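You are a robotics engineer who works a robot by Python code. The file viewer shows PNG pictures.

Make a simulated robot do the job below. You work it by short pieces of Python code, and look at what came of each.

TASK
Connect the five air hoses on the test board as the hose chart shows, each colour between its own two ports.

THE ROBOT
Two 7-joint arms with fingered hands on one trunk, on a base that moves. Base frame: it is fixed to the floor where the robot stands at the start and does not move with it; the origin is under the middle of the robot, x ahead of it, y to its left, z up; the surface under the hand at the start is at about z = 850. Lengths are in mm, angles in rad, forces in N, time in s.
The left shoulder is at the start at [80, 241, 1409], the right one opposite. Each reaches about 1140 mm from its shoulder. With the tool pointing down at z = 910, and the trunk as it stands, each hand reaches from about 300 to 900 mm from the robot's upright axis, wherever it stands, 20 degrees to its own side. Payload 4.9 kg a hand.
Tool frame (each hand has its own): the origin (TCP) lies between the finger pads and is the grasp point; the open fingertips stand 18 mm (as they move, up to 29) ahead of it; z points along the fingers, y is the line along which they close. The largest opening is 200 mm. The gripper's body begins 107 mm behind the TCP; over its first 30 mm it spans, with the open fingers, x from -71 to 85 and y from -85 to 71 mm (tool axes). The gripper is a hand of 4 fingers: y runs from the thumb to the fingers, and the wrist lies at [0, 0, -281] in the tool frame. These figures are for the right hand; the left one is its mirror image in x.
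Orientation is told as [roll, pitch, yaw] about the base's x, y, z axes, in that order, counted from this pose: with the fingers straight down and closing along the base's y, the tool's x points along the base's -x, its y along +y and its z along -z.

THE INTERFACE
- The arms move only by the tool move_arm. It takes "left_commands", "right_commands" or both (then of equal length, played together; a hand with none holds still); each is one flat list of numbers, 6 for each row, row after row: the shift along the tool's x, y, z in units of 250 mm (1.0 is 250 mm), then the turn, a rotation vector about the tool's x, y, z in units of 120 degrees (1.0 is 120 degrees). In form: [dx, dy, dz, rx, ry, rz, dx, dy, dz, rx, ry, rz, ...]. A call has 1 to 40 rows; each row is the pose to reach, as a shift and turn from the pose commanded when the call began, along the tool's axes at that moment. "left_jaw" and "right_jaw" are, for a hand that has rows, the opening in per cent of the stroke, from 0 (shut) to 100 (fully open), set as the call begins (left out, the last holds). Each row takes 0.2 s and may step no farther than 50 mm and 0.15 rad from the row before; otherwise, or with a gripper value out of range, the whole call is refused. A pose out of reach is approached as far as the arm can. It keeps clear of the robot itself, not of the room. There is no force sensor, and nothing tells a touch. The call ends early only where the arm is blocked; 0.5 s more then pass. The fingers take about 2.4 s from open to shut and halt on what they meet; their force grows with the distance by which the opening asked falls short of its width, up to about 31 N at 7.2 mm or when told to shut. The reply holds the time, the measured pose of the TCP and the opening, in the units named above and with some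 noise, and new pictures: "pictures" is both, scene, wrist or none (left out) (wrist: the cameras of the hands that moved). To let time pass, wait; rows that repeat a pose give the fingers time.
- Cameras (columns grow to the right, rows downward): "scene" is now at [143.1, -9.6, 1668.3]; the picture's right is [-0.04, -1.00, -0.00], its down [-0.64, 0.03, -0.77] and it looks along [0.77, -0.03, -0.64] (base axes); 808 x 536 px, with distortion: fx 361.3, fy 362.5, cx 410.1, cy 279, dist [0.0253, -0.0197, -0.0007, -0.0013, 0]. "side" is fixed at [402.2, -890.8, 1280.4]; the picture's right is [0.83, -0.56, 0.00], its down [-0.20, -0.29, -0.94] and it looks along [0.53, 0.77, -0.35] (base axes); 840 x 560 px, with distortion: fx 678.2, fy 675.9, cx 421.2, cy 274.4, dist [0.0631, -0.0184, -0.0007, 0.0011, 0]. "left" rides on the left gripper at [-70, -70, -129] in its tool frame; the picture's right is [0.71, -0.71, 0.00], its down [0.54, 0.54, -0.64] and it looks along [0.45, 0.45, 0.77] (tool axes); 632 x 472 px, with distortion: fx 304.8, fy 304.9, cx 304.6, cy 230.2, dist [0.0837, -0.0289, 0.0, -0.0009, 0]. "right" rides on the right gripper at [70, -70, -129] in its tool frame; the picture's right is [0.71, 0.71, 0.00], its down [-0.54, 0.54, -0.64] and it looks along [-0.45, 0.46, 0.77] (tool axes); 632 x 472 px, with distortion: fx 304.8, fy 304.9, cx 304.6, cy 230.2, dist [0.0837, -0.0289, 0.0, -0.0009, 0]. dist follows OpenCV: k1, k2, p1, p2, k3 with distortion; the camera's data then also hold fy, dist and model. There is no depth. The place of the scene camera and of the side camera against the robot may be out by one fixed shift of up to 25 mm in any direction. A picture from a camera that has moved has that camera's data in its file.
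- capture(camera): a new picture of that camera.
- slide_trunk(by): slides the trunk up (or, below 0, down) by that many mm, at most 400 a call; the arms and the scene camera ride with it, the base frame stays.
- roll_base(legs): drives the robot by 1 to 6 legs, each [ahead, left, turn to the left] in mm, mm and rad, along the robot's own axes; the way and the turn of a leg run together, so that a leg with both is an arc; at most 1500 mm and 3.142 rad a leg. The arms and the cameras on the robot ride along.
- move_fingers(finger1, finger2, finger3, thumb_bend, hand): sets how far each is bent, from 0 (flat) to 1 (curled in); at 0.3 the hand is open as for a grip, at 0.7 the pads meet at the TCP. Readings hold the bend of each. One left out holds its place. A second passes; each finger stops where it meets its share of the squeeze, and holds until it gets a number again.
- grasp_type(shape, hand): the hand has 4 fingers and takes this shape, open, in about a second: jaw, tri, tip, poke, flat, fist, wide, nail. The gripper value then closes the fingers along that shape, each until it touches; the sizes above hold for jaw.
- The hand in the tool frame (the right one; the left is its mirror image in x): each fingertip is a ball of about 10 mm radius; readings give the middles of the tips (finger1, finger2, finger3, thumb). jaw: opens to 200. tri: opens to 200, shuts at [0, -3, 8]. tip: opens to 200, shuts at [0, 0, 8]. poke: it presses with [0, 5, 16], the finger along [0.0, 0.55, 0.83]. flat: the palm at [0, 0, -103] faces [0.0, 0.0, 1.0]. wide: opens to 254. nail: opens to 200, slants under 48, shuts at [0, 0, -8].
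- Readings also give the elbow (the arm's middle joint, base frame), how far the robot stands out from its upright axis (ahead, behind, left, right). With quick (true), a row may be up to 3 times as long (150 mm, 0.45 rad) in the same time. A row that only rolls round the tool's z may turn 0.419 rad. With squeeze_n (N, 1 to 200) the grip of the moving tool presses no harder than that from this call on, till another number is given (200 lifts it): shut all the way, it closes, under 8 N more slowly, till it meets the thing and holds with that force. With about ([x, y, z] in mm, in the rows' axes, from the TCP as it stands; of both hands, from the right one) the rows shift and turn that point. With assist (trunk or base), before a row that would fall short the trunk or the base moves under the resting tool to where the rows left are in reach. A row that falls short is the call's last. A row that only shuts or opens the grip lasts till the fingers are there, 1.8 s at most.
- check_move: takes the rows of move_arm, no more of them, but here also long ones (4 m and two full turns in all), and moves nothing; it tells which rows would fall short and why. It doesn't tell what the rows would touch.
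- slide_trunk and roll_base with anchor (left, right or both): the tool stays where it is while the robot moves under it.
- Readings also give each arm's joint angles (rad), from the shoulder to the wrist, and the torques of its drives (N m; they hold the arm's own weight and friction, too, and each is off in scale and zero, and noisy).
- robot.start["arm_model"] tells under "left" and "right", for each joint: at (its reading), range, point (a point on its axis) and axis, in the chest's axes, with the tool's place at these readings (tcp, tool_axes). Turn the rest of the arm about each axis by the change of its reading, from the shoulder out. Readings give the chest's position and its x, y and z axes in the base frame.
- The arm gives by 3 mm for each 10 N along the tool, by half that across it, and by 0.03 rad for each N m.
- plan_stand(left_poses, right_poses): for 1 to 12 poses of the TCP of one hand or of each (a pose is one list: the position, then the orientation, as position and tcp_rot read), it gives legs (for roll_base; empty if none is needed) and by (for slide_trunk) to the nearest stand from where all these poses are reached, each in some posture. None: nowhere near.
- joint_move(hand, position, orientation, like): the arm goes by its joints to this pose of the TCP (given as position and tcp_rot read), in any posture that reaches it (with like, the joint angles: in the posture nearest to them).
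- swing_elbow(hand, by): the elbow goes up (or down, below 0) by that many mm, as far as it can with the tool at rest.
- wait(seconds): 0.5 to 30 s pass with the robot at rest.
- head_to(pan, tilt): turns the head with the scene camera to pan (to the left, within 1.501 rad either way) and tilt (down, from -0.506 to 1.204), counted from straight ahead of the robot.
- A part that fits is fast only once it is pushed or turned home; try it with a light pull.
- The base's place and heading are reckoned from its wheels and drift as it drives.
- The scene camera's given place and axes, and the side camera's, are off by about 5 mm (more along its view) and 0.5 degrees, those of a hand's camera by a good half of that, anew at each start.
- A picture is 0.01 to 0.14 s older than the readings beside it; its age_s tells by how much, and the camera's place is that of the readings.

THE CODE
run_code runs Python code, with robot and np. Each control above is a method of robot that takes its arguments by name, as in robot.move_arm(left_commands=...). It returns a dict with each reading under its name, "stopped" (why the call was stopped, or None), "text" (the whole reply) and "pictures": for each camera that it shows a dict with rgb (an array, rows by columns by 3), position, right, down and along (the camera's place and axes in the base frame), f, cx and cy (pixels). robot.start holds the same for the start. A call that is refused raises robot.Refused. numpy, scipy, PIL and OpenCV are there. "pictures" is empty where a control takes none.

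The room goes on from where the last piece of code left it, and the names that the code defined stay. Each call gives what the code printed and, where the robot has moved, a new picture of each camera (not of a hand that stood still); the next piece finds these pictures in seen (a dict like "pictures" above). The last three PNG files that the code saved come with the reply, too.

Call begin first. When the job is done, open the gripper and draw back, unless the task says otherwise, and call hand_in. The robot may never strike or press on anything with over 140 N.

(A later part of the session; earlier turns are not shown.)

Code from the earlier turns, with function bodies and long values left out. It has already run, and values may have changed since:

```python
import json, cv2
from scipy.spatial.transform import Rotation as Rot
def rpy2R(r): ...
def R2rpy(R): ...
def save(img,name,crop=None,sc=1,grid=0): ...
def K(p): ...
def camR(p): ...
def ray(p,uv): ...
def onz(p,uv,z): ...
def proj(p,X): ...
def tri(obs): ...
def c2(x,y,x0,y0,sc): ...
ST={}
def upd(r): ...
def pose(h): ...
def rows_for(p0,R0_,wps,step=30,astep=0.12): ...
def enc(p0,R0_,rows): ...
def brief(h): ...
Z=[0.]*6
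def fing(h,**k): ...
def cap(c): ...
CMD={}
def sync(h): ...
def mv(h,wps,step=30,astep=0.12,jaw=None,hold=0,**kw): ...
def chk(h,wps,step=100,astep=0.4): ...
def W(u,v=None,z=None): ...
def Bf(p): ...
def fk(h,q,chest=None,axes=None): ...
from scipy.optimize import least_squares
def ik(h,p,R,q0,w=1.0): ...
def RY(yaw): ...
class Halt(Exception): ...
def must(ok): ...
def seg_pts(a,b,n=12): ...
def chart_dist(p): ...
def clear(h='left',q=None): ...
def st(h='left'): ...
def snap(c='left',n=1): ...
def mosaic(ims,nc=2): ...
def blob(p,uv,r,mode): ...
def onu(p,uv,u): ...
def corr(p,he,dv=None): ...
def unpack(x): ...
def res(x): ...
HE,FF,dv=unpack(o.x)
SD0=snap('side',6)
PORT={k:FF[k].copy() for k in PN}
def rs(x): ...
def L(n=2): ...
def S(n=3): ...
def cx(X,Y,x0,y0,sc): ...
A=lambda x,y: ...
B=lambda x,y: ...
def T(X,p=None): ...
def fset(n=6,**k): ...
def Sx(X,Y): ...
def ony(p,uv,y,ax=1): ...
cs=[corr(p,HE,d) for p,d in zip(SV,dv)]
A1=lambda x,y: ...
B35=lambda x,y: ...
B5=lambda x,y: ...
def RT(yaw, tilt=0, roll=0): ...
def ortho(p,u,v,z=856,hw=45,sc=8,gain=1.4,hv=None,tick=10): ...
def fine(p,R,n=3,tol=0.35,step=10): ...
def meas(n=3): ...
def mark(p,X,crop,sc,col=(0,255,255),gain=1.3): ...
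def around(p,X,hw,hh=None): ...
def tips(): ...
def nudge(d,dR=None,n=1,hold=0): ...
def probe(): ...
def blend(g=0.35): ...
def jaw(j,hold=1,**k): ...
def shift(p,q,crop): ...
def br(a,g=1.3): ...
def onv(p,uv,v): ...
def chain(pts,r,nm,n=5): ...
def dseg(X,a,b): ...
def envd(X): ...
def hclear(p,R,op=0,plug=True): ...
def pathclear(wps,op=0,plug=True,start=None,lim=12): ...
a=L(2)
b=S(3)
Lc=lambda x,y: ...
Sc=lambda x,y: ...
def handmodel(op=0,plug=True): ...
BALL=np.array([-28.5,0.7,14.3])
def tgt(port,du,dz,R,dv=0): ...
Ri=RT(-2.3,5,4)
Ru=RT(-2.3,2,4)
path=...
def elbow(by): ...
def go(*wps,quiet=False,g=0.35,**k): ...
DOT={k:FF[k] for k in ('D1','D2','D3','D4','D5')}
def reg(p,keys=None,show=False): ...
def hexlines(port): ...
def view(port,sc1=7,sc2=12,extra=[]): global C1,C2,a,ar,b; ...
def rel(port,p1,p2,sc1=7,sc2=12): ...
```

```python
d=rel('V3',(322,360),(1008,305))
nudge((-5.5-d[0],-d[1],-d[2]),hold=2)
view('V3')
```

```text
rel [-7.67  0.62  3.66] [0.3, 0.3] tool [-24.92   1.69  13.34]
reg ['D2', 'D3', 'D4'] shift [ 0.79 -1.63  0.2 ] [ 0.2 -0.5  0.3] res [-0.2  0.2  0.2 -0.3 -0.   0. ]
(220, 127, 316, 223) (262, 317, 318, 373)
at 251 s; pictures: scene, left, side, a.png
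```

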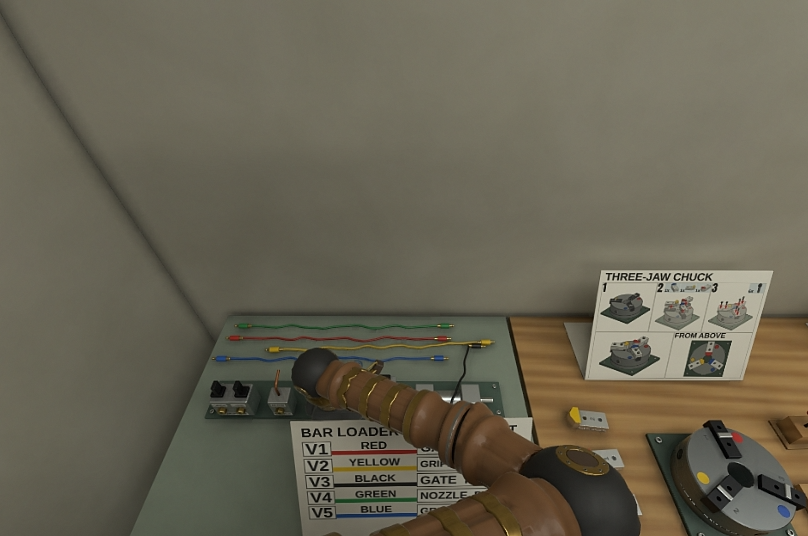

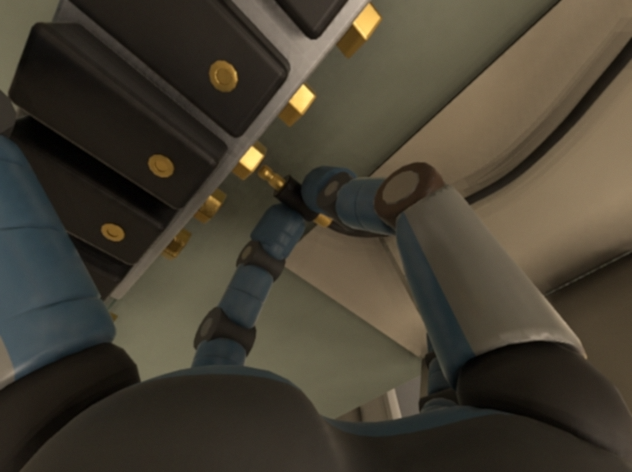

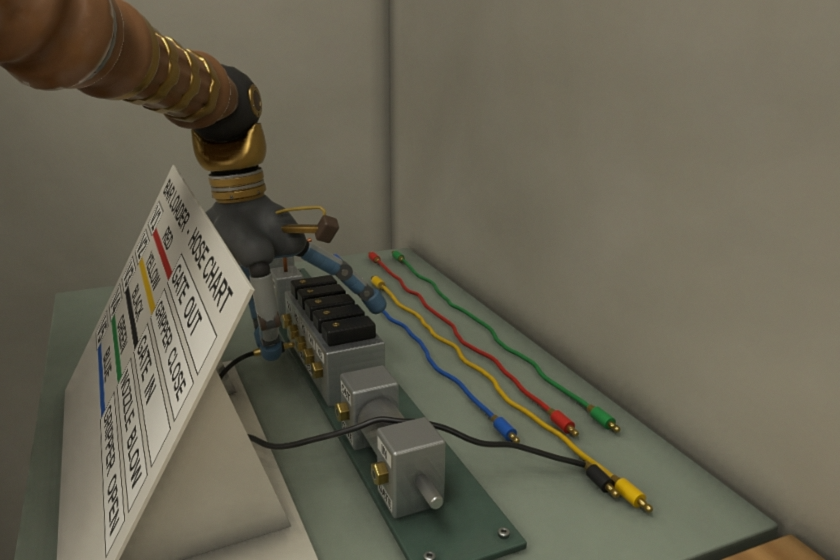

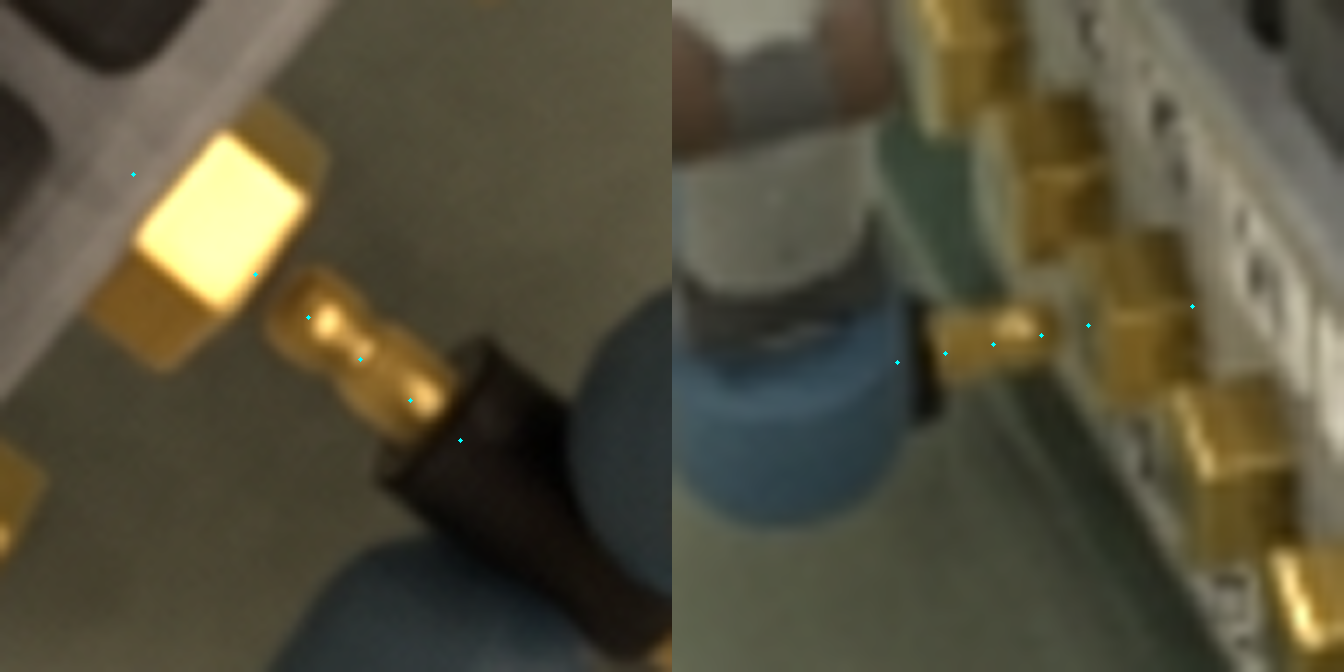

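```python
def campos(): 
    p=reg(L(1)); return Bf(p['position']+camR(p)@camR(p).T@(pose('left')[1]@(BALL-np.array([-70,-70,-129.])))),p
def ballw(p):  # nipple position (if it has not slipped) from registered camera
    return Bf(p['position']+camR(p)@BALLC)
X=PORT['V3']+W(rel('V3',(314,319),(1031,333))); BALLC=(X-ar['position'])@camR(ar)
def push(port,steps,d=1.5,dv=0,dz=0):
    global pimg
    for i in range(steps):
        nudge((d,dv,dz),hold=1); pimg=L(1); p=reg(pimg) if port[0]=='V' else pimg
        PUSH[0]+=d
        print('cmd %.1f'%PUSH[0],'ball',(ballw(p)-Bf(PORT[port])).round(2),'tips',ST['left_fingertips'][1],ST['left_fingertips'][3],'tq',ST['left_joint torques'])
PUSH=[Bf(X-PORT['V3'])[0]]
push('V3',6)
view('V3')
```

```text
rel [-5.67 -0.18  0.36] [0.3, 0.3] tool [-26.22   2.76  13.89]
cmd -4.2 ball [-4.05 -0.55  0.77] tips [0.0, 13.2, 7.2] [-0.6, -12.6, 7.1] tq [-0.09, 22.04, -10.28, 5.83, -0.06, -0.05, -0.01]
cmd -2.7 ball [-3.02 -0.76  0.28] tips [0.0, 13.2, 7.2] [-0.6, -12.6, 7.1] tq [-0.58, 21.7, -10.46, 4.14, -0.05, -0.14, 0.11]
cmd -1.2 ball [-1.39 -0.67  0.16] tips [0.0, 13.2, 7.2] [-0.6, -12.6, 7.1] tq [-0.4, 23.32, -10.72, 5.05, 0.06, -0.27, 0.14]
cmd 0.3 ball [ 0.07 -0.75  0.52] tips [0.9, 5.7, 3.4] [-0.2, -8.5, 5.4] tq [-0.89, 22.54, -9.81, 4.56, -0.06, -0.01, 0.18]
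cmd 1.8 ball [ 0.97 -0.84  0.05] tips [0.9, 5.7, 3.4] [-0.2, -8.5, 5.4] tq [-0.59, 22.21, -8.98, 4.12, -0.03, -0.18, 0.09]
cmd 3.3 ball [ 2.73 -0.73  0.61] tips [0.9, 5.7, 3.4] [-0.2, -8.5, 5.4] tq [0.33, 22.8, -9.92, 4.14, -0.03, -0.21, -0.01]
reg ['D2', 'D3', 'D4'] shift [ 0.53 -0.8  -0.7 ] [ 0.2 -0.2  0.2] res [-0.1  0.1  0.3 -0.3 -0.1  0.1]
(232, 138, 328, 234) (262, 317, 318, 373)
at 254 s; pictures: scene, left, side, a.png
```

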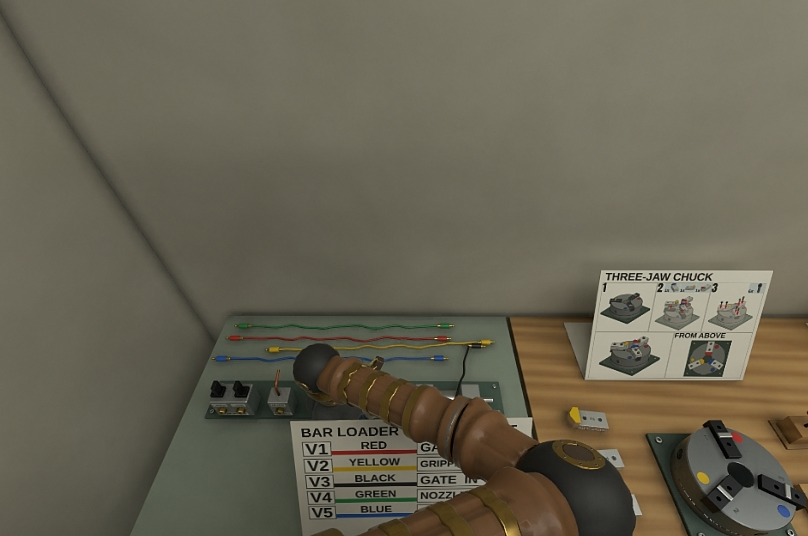

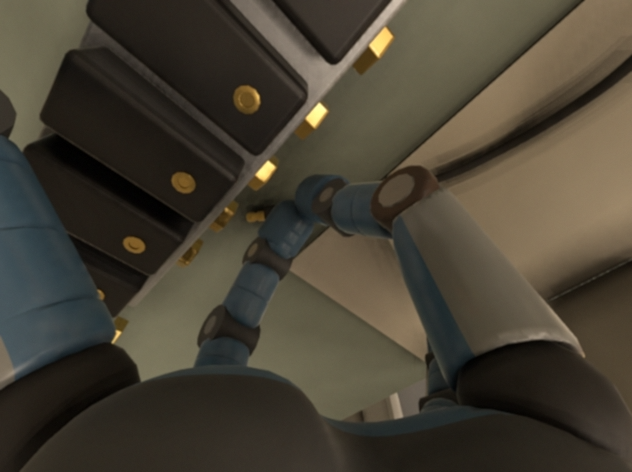

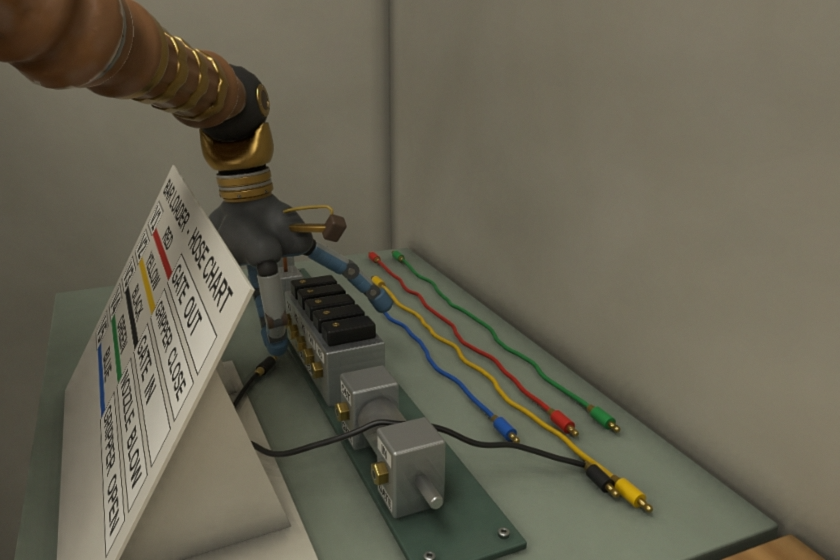

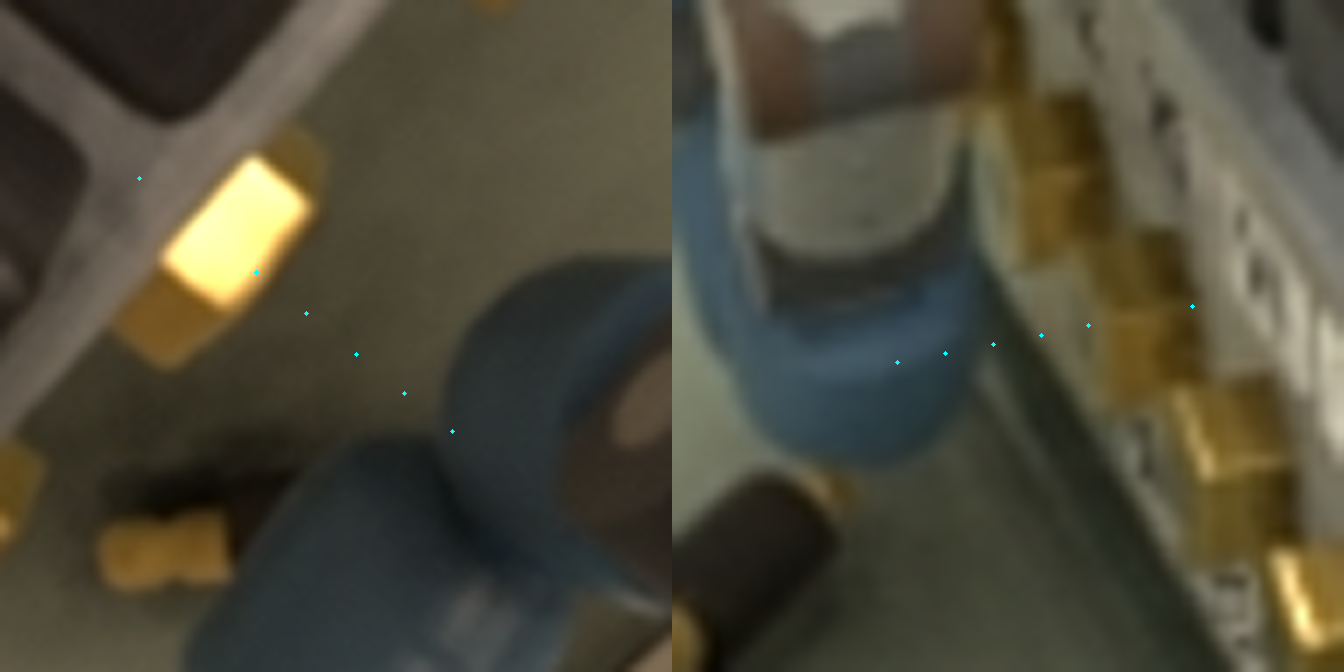

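```python
back=[tgt('V3',-6,4,Ri),tgt('V3',-6.5,14,Ri),tgt('V3',-2,27,RT(-2.3,3.5,4)),tgt('V3',6,38,Ru),tgt('V3',11,53,Ru),tgt('V3',18,63,Ru),tgt('V3',34,70,Ru),((790,-34,1010),Ru)]
go(*back,step=8)
go(((830,-60,1060),RT(-60,0)),((800,-60,1050),RT(-90,0)))
a=L(2); save(ortho(a,700,-60,857,hw=110,hv=150,sc=4,tick=20),'a.png')
```

```text
uvz [ 791.5  -36.2 1009.7] rpy [-4.1 -1.9 -2.5] q [-1.13  1.36  1.9   1.99 -1.16 -1.4   0.58] elb [ 509. -310. 1390.] {'fore': 168, 'upper': 226, 'wrist': 135, 'palm': 98, 'cam': 213} t 263.0
uvz [ 800.   -59.7 1049.6] rpy [  0.3   0.  -89.9] q [-1.23  1.22  1.7   1.96 -1.19 -1.59 -0.75] elb [ 468. -310. 1338.] {'fore': 166, 'upper': 199, 'wrist': 163, 'palm': 118, 'cam': 101} t 266.7
at 267 s; pictures: scene, left, side, a.png
```

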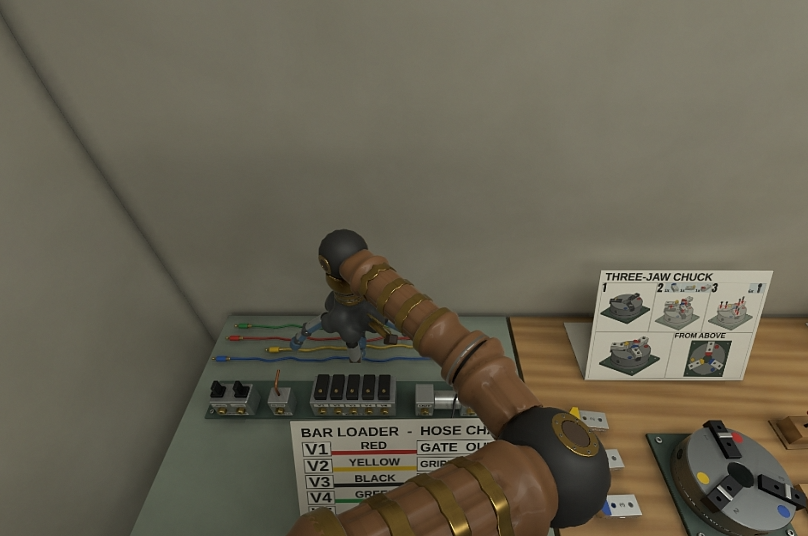

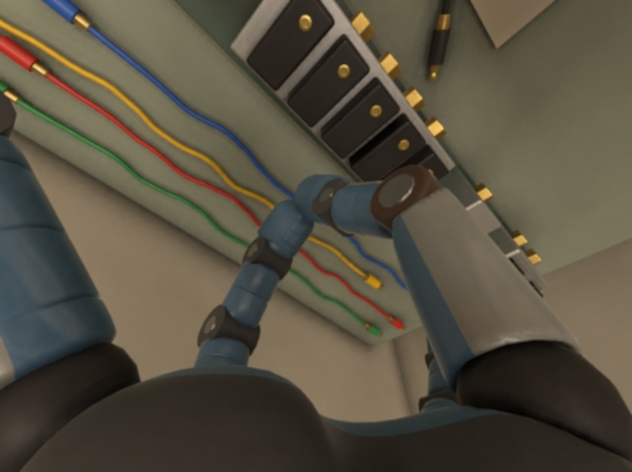

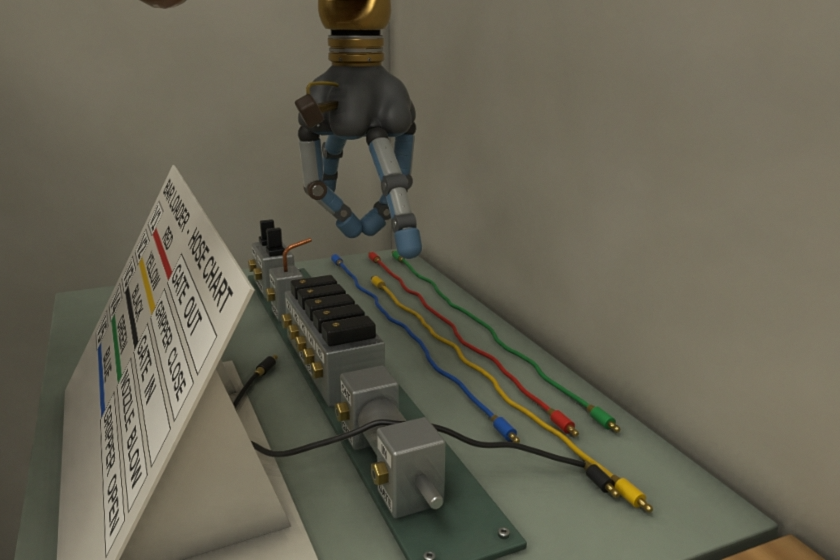

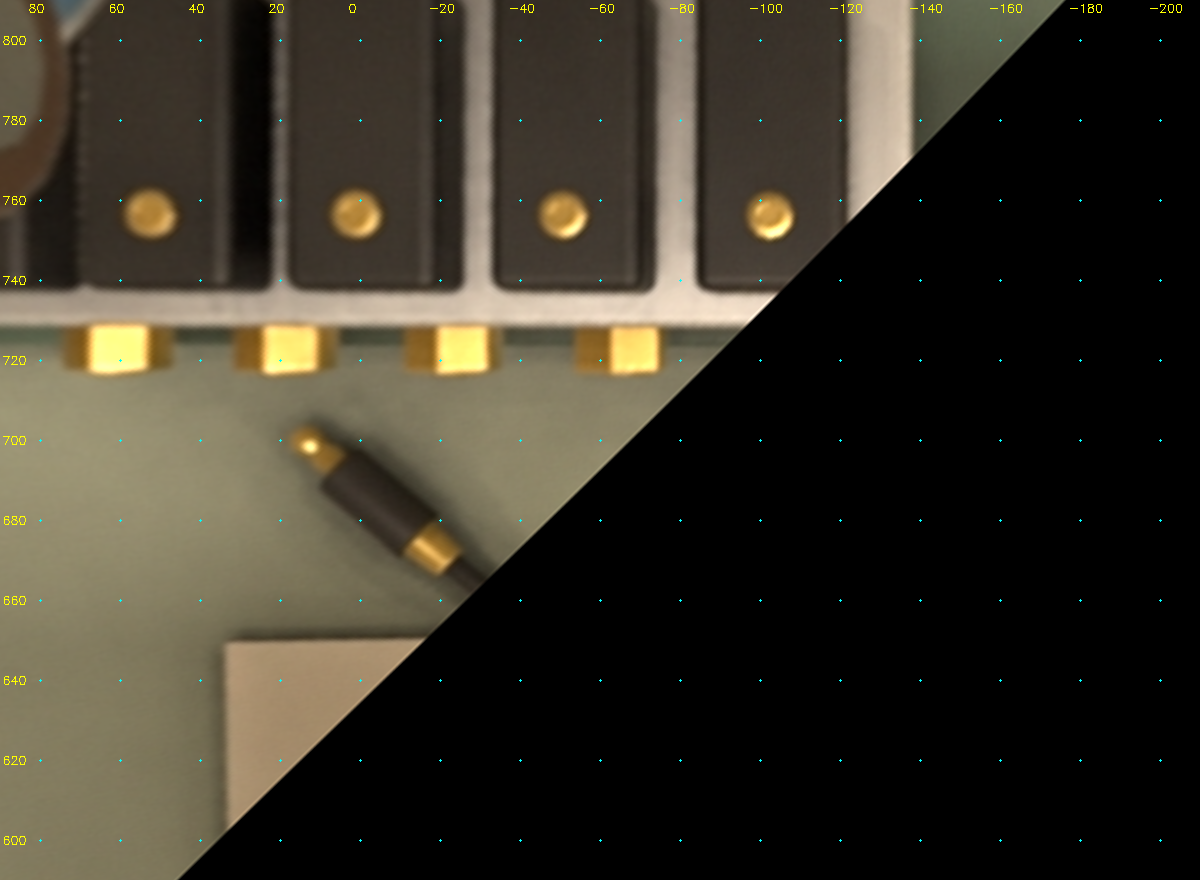

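```python
upd(robot.move_arm(left_commands=Z*3,left_jaw=12))
go(((800,-250,1200),RT(-100,0)),((730,-500,1200),RT(-120,0)))
upd(robot.grasp_type(shape='tip',hand='left'));upd(robot.wait(seconds=1.5))
ims=[]
def zoomside(hw=110,sc=2.8,off=(0,0,20)):
    b=S(2); tp=tips(); return mark(b,[tp[1],tp[3]],around(b,pose('left')[0]+off,hw),sc,gain=1.4)
jaw(12,12); ims.append(zoomside()); jaw(6,6); ims.append(zoomside())
upd(robot.grasp_type(shape='nail',hand='left'));upd(robot.wait(seconds=1.5))
jaw(12,12); ims.append(zoomside()); jaw(6,6); ims.append(zoomside())
save(mosaic(ims),'a.png')
```

```text
uvz [ 729.4 -500.4 1201. ] rpy [   0.1    0.1 -119.8] q [-1.53  1.28  1.22  1.39 -1.2  -1.84 -0.28] elb [ 343. -365. 1384.] {'fore': 278, 'upper': 315, 'wrist': 252, 'palm': 191, 'cam': 228} t 272.5
w 23.6 [0.0, 0.65, 0.0, 0.65] [[-146.2, -0.2, -13.0], [-0.2, 21.0, 8.0], [145.6, 0.4, -12.9], [-0.2, -22.2, 8.2]]
w 11.7 [0.0, 0.68, 0.0, 0.68] [[-146.2, -0.2, -13.0], [0.0, 14.3, 8.3], [145.6, 0.4, -12.9], [0.0, -14.9, 8.5]]
w 24.1 [0.0, 0.71, 0.0, 0.6] [[-146.2, -0.2, -13.0], [0.6, 20.9, -7.9], [143.8, -0.4, -11.5], [0.4, -21.9, -8.5]]
w 12.5 [0.0, 0.73, 0.0, 0.62] [[-144.5, -0.9, -11.1], [0.1, 15.5, -7.8], [145.8, -0.2, -12.9], [0.2, -15.1, -8.6]]
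at 292 s; pictures: scene, left, side, a.png
```

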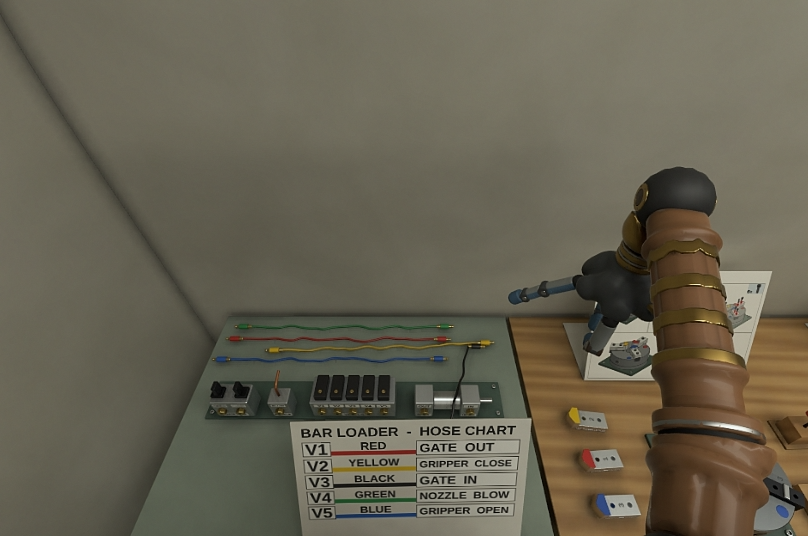

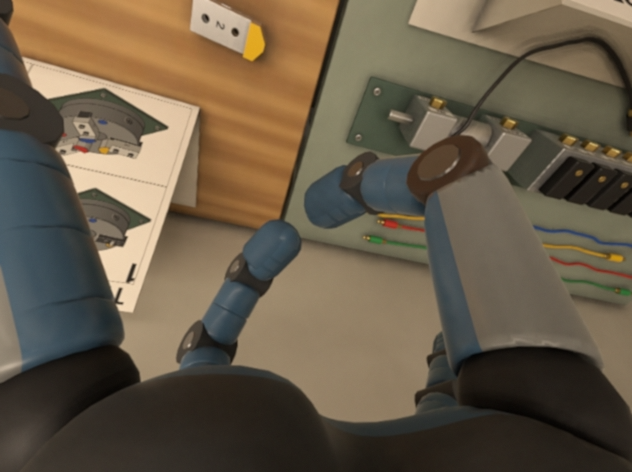

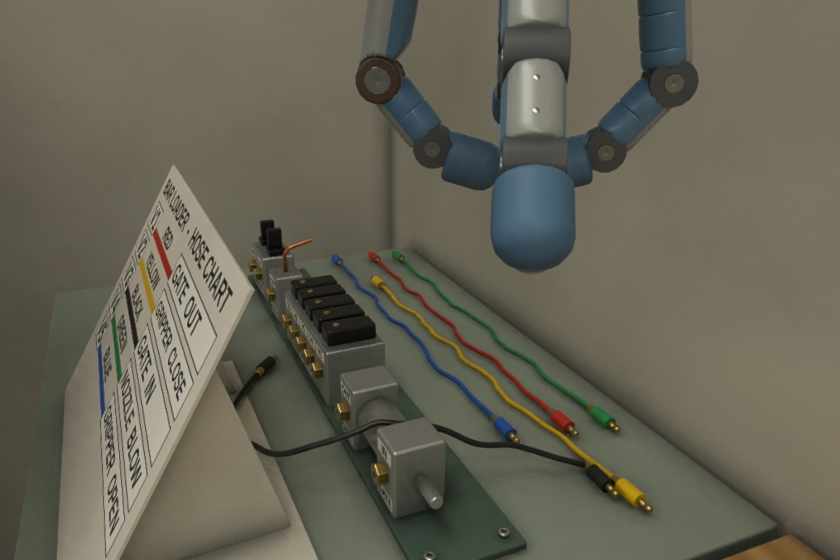

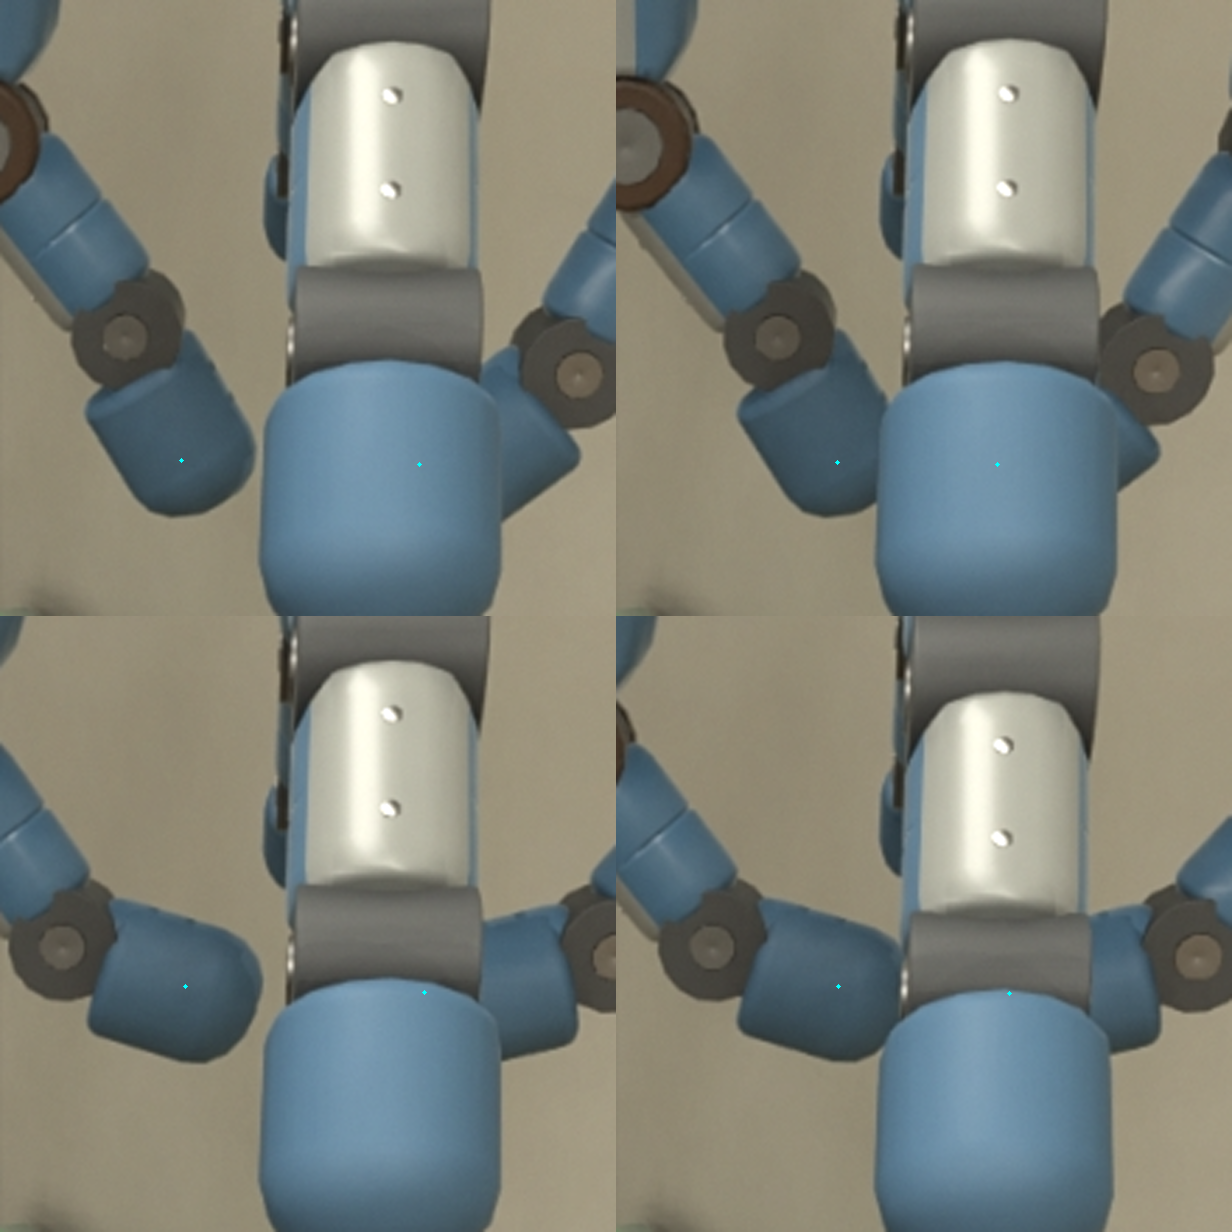

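```python
upd(robot.grasp_type(shape='tip',hand='left'));upd(robot.wait(seconds=1.5)); jaw(12,12)
Rg=RT(-90,3,0)
go(((830,-330,1100),RT(-100,3)),((893,-250,990),Rg))
elbow(80)
go(((893,-250,915),Rg),step=15)
a=L(3); save(ortho(a,893,-255,857,hw=45,hv=55),'a.png')
```

```text
w 24.0 [0.0, 0.66, 0.0, 0.65] [[-146.1, 0.3, -13.6], [0.0, 21.1, 8.2], [145.8, -0.2, -12.9], [-0.1, -21.6, 8.3]]
uvz [ 892.4 -252.3  988.8] rpy [ -0.5  -3.  -90.1] q [-1.18  1.11  1.52  1.4  -1.06 -1.56 -0.22] elb [ 483. -288. 1305.] {'fore': 123, 'upper': 162, 'wrist': 237, 'palm': 204, 'cam': 181} t 303.4
uvz [ 892.5 -252.   988.5] rpy [  0.1  -3.2 -90.1] q [-1.16  1.31  1.76  1.4  -1.28 -1.36 -0.31] elb [ 497. -310. 1374.] {'fore': 168, 'upper': 217, 'wrist': 236, 'palm': 204, 'cam': 181} t 304.5
uvz [ 892.3 -249.3  915.5] rpy [  0.1  -3.  -90.1] q [-1.13  1.22  1.8   1.29 -1.22 -1.28 -0.27] elb [ 503. -290. 1334.] {'fore': 115, 'upper': 178, 'wrist': 232, 'palm': 212, 'cam': 190} t 306.1
at 306 s; pictures: scene, left, side, a.png
```

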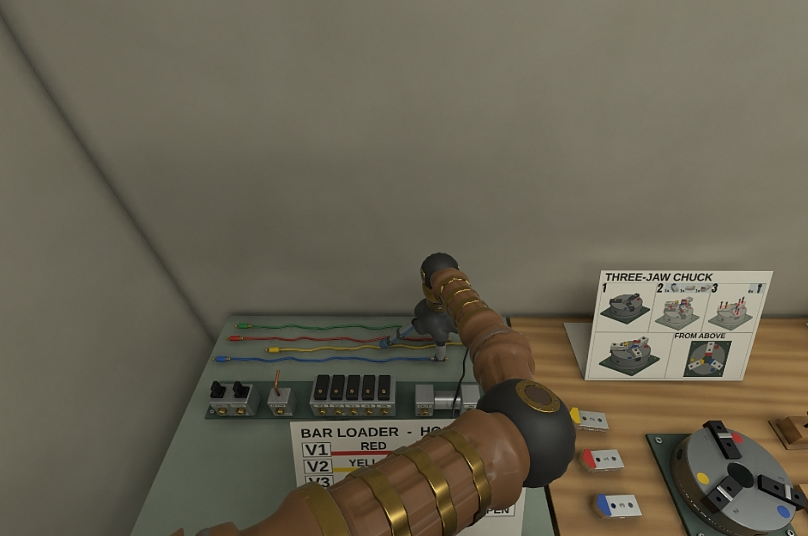

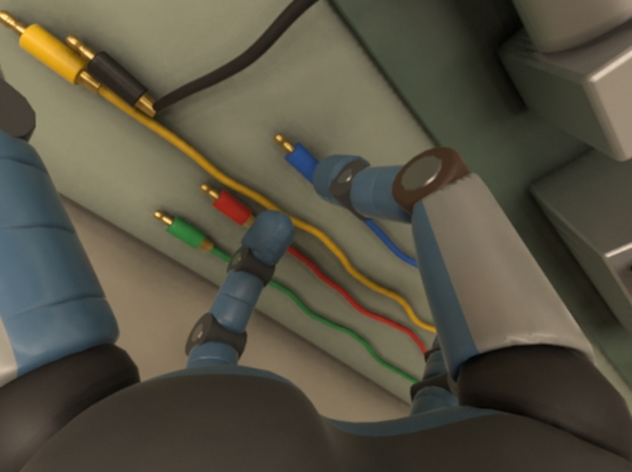

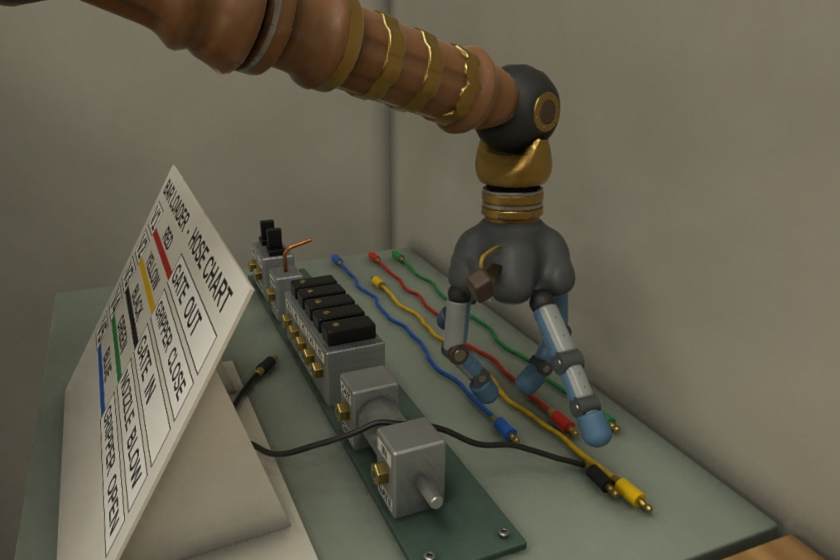

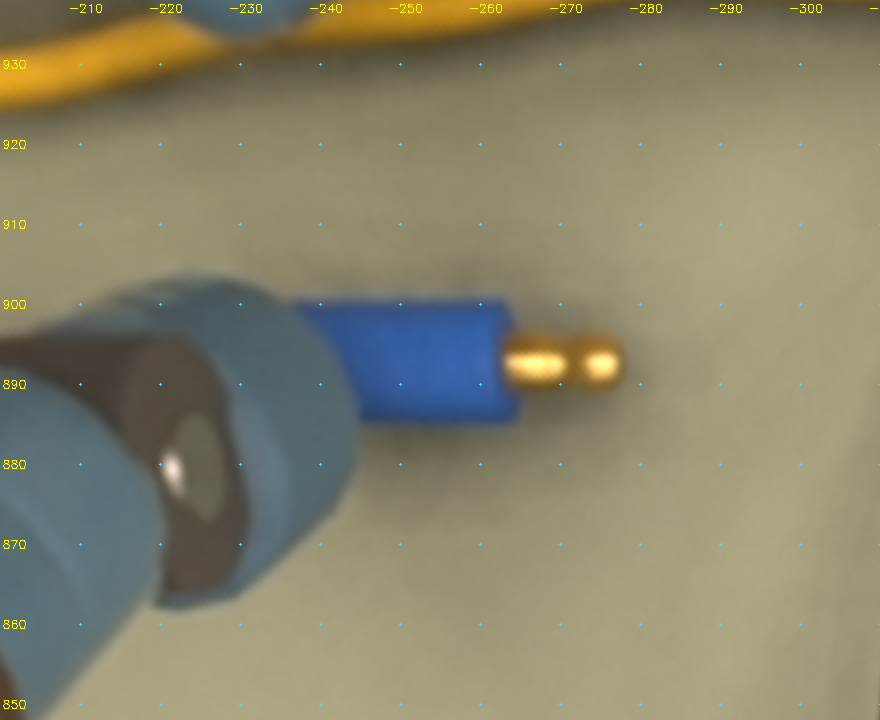

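```python
def down(n,d=1.0):
    for i in range(n):
        nudge((0,0,-d),hold=1); print(Bf(CMD['left'][0]).round(1),Bf(pose('left')[0]).round(1),ST['left_fingertips'][1],ST['left_fingertips'][3])
go(((892.8,-250.6,885),Rg),((892.8,-250.6,873),Rg),step=8)
down(5,1.3)
a0=L(2);b0=S(3)
jaw(3,10,squeeze_n=6); print(Bf(pose('left')[0]))
a1=L(2);b1=S(3)
nudge((0,0,8),n=2,hold=1); nudge((0,0,22),n=3,hold=1); print(ST['left_fingertips'],ST['left_bend'])
a2=L(2);b2=S(3)
save(mosaic([cv2.resize(br(x['rgb'][130:270,230:370]),(420,420),interpolation=cv2.INTER_CUBIC) for x in (a0,a1,a2)]+[cv2.resize(br(x['rgb'][380:450,470:540],1.6),(420,420),interpolation=cv2.INTER_CUBIC) for x in (b0,b1,b2)],3),'a.png')
```

```text
uvz [ 894.3 -251.9  874. ] rpy [ -0.1  -3.  -90.1] q [-1.1   1.17  1.82  1.2  -1.2  -1.22 -0.24] elb [ 510. -275. 1313.] {'fore': 89, 'upper': 156, 'wrist': 233, 'palm': 227, 'cam': 209} t 308.1
[ 893.3 -251.1  872. ] [ 892.6 -252.3  873.9] [0.0, 21.1, 8.2] [-0.1, -21.6, 8.3]
[ 893.3 -251.1  870.8] [ 894.  -249.6  870. ] [0.0, 21.1, 8.2] [-0.1, -21.6, 8.3]
[ 893.3 -251.1  869.5] [ 892.4 -249.1  869.4] [0.0, 21.1, 8.2] [0.1, -19.9, 7.9]
[ 893.3 -251.1  868.2] [ 892.5 -249.1  869. ] [0.0, 21.1, 8.2] [-0.3, -22.0, 8.3]
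[ 893.3 -251.1  866.9] [ 892.3 -249.1  869.1] [0.0, 21.1, 8.2] [0.1, -21.3, 8.1]
w 13.3 [0.26, 0.69, 0.14, 0.67] [[-116.1, 0.3, 5.5], [-0.1, 14.2, 6.9], [132.0, -0.3, -1.7], [0.8, -14.3, 6.9]]
[ 893.175 -249.959  868.8  ]
[[-116.1, 0.3, 5.5], [-0.1, 14.2, 6.9], [129.2, 0.4, 0.4], [0.8, -14.3, 6.9]] [0.26, 0.69, 0.16, 0.67]
at 316 s; pictures: scene, left, side, a.png
```

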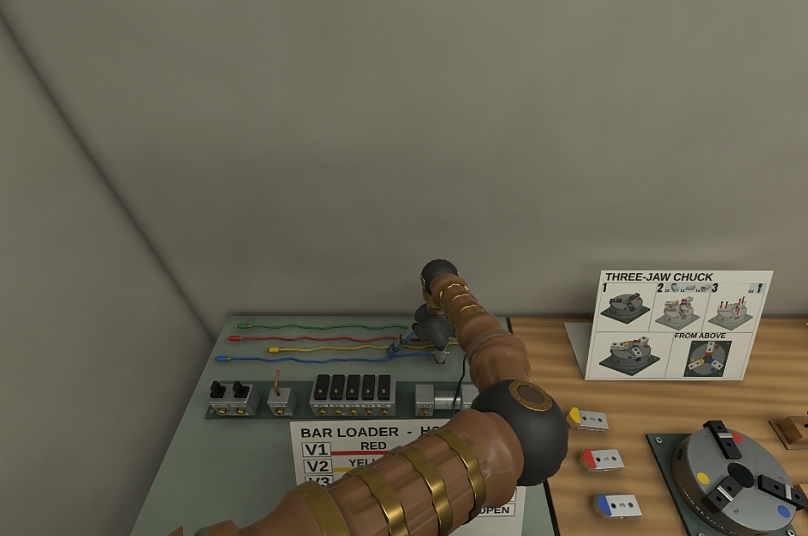

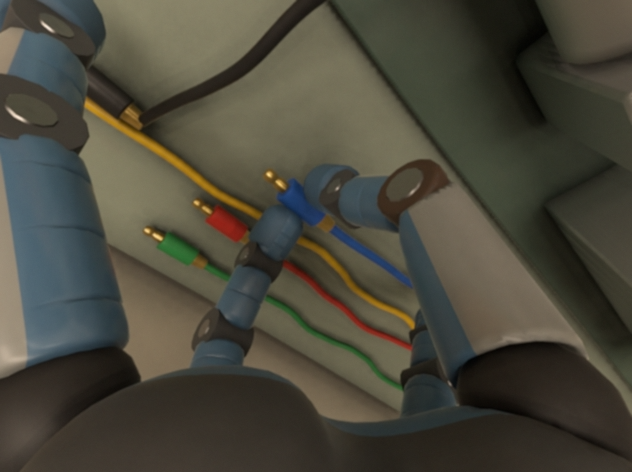

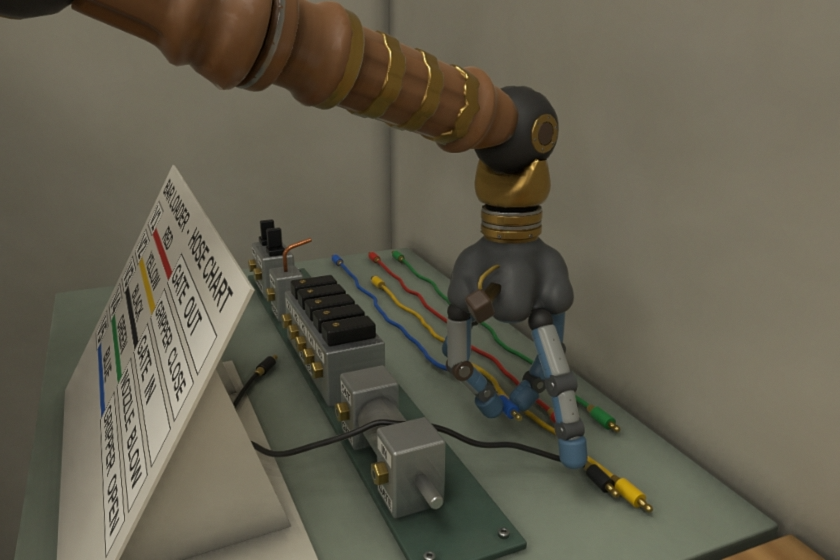

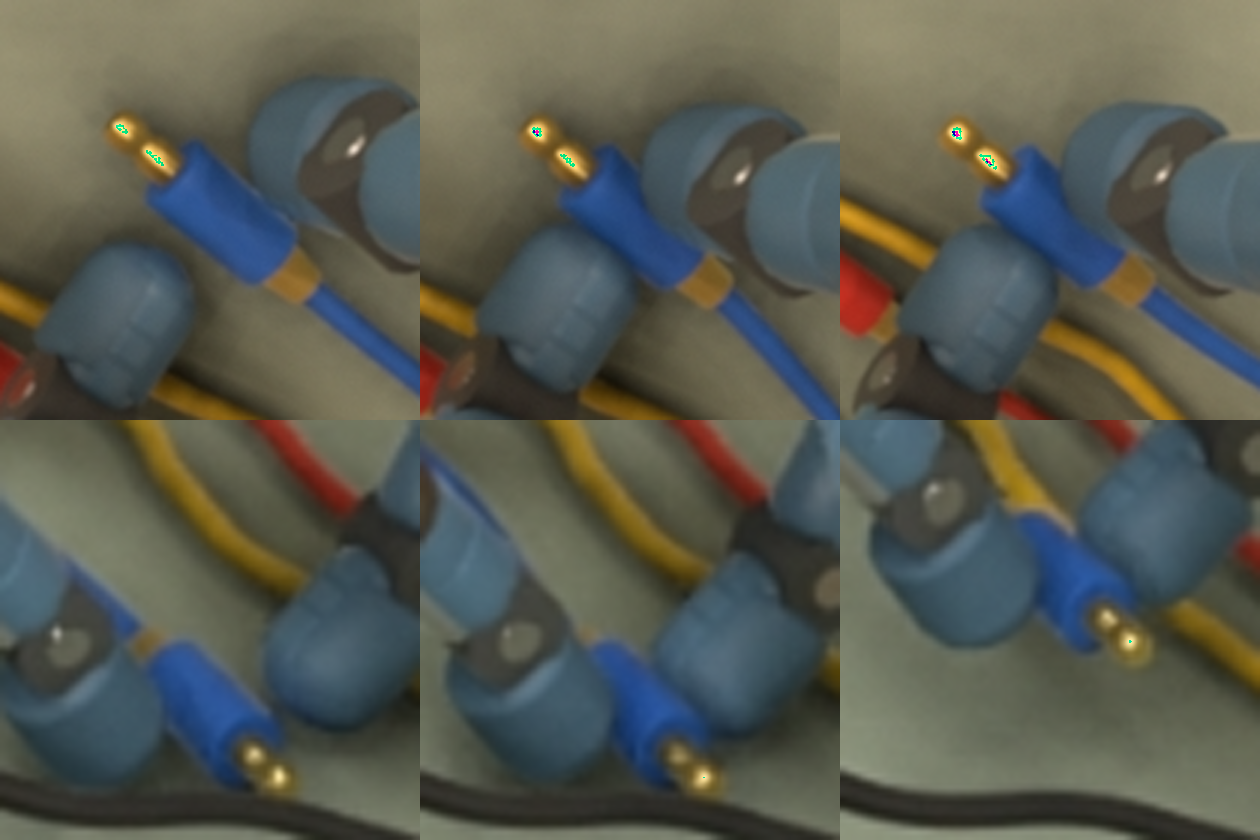

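```python
for aa,bb,u1,u2 in ((a0,b0,(123,129),(277,358)),(a1,b1,(118,132),(285,360)),(a2,b2,(118,133),(291,225))):
    X,e=tri([(aa,cx(*u1,230,130,3)),(bb,cx(*u2,470,380,6))]); 
    Xc=(X-aa['position'])@camR(aa)
    print(Bf(X),e,T(X,aa), 'via cam',np.array([-70,-70,-129.])+np.array([[.7071,-.7071,0],[.543,.543,-.641],[.453,.453,.768]]).T@Xc)
def flatten():
    for i in range(2):
        for k in ('finger1','finger3'):
            upd(robot.move_fingers(hand='left',**{k:0.0})); upd(robot.wait(seconds=0.7))
    print(ST['left_bend'],ST['left_fingertips'])
flatten()
cams=[(T(p['position'],p),p['tcp'][1].T@camR(p)) for p in cs+[a0,a1,a2]]
CP=np.mean([c[0] for c in cams],0); CR=Rot.from_matrix([np.linalg.svd(c[1])[0]@np.linalg.svd(c[1])[2] for c in cams]).mean().as_matrix(); print(CP,np.std([c[0] for c in cams],0),CR)
```

```text
[ 893.163 -275.434  856.173] [1.3, 1.3] [-25.629   0.956  14.276] via cam [-25.361  -1.448  15.643]
[ 892.477 -277.403  856.799] [0.3, 0.3] [-26.865  -0.605  13.251] via cam [-26.262  -0.091  14.095]
[ 893.331 -275.917  883.522] [0.4, 0.4] [-24.986  -0.011  13.995] via cam [-25.707   0.595  15.422]
[0.08, 0.69, 0.0, 0.67] [[-138.5, -0.2, -9.3], [-0.1, 14.2, 6.9], [140.5, 0.0, -8.0], [0.8, -14.3, 6.9]]
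[ -69.867  -69.931 -129.776] [0.982 1.089 0.864] [[ 0.707  0.541  0.455]
 [-0.707  0.543  0.453]
 [-0.002 -0.642  0.766]]
at 322 s; pictures: scene, left, side
```

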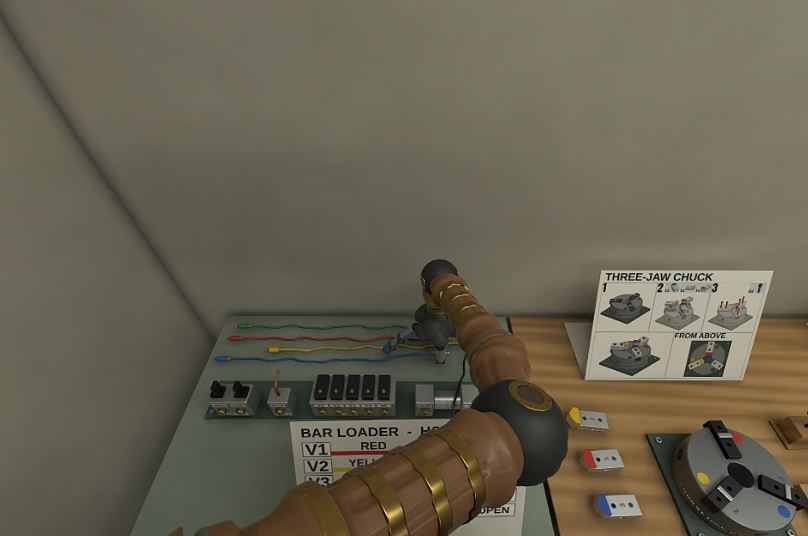

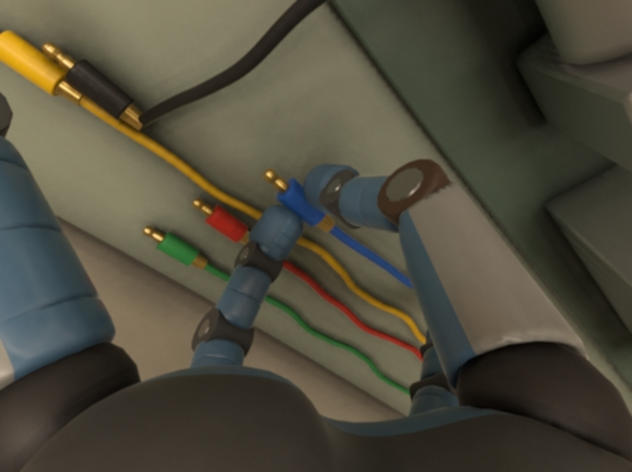

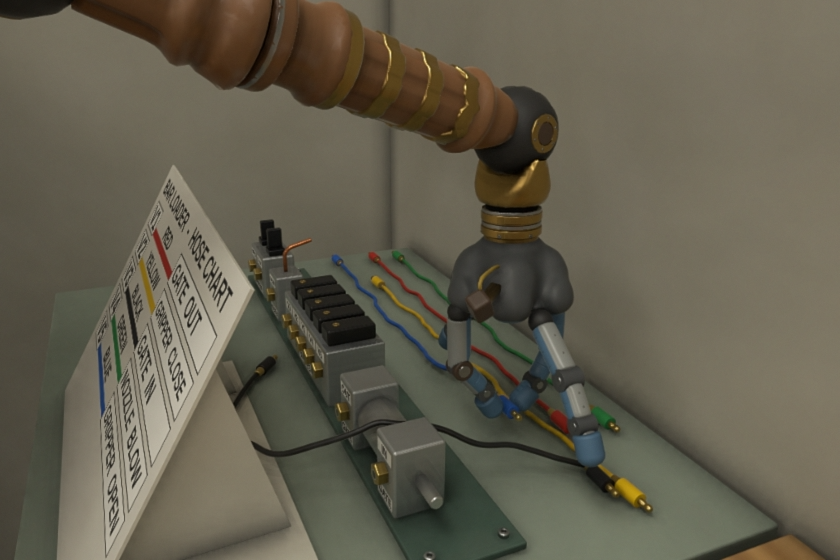

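```python
save(mosaic([ortho(p,753,252,968,hw=28,hv=45,sc=7,gain=2.5) for p in (cs[2],cs[4],cs[8],cs[9])]),'a.png')
save(br(SD0['rgb'],2),'b.png',(245,210,305,270),12,10)
```

```text
at 322 s; pictures: a.png, b.png
```

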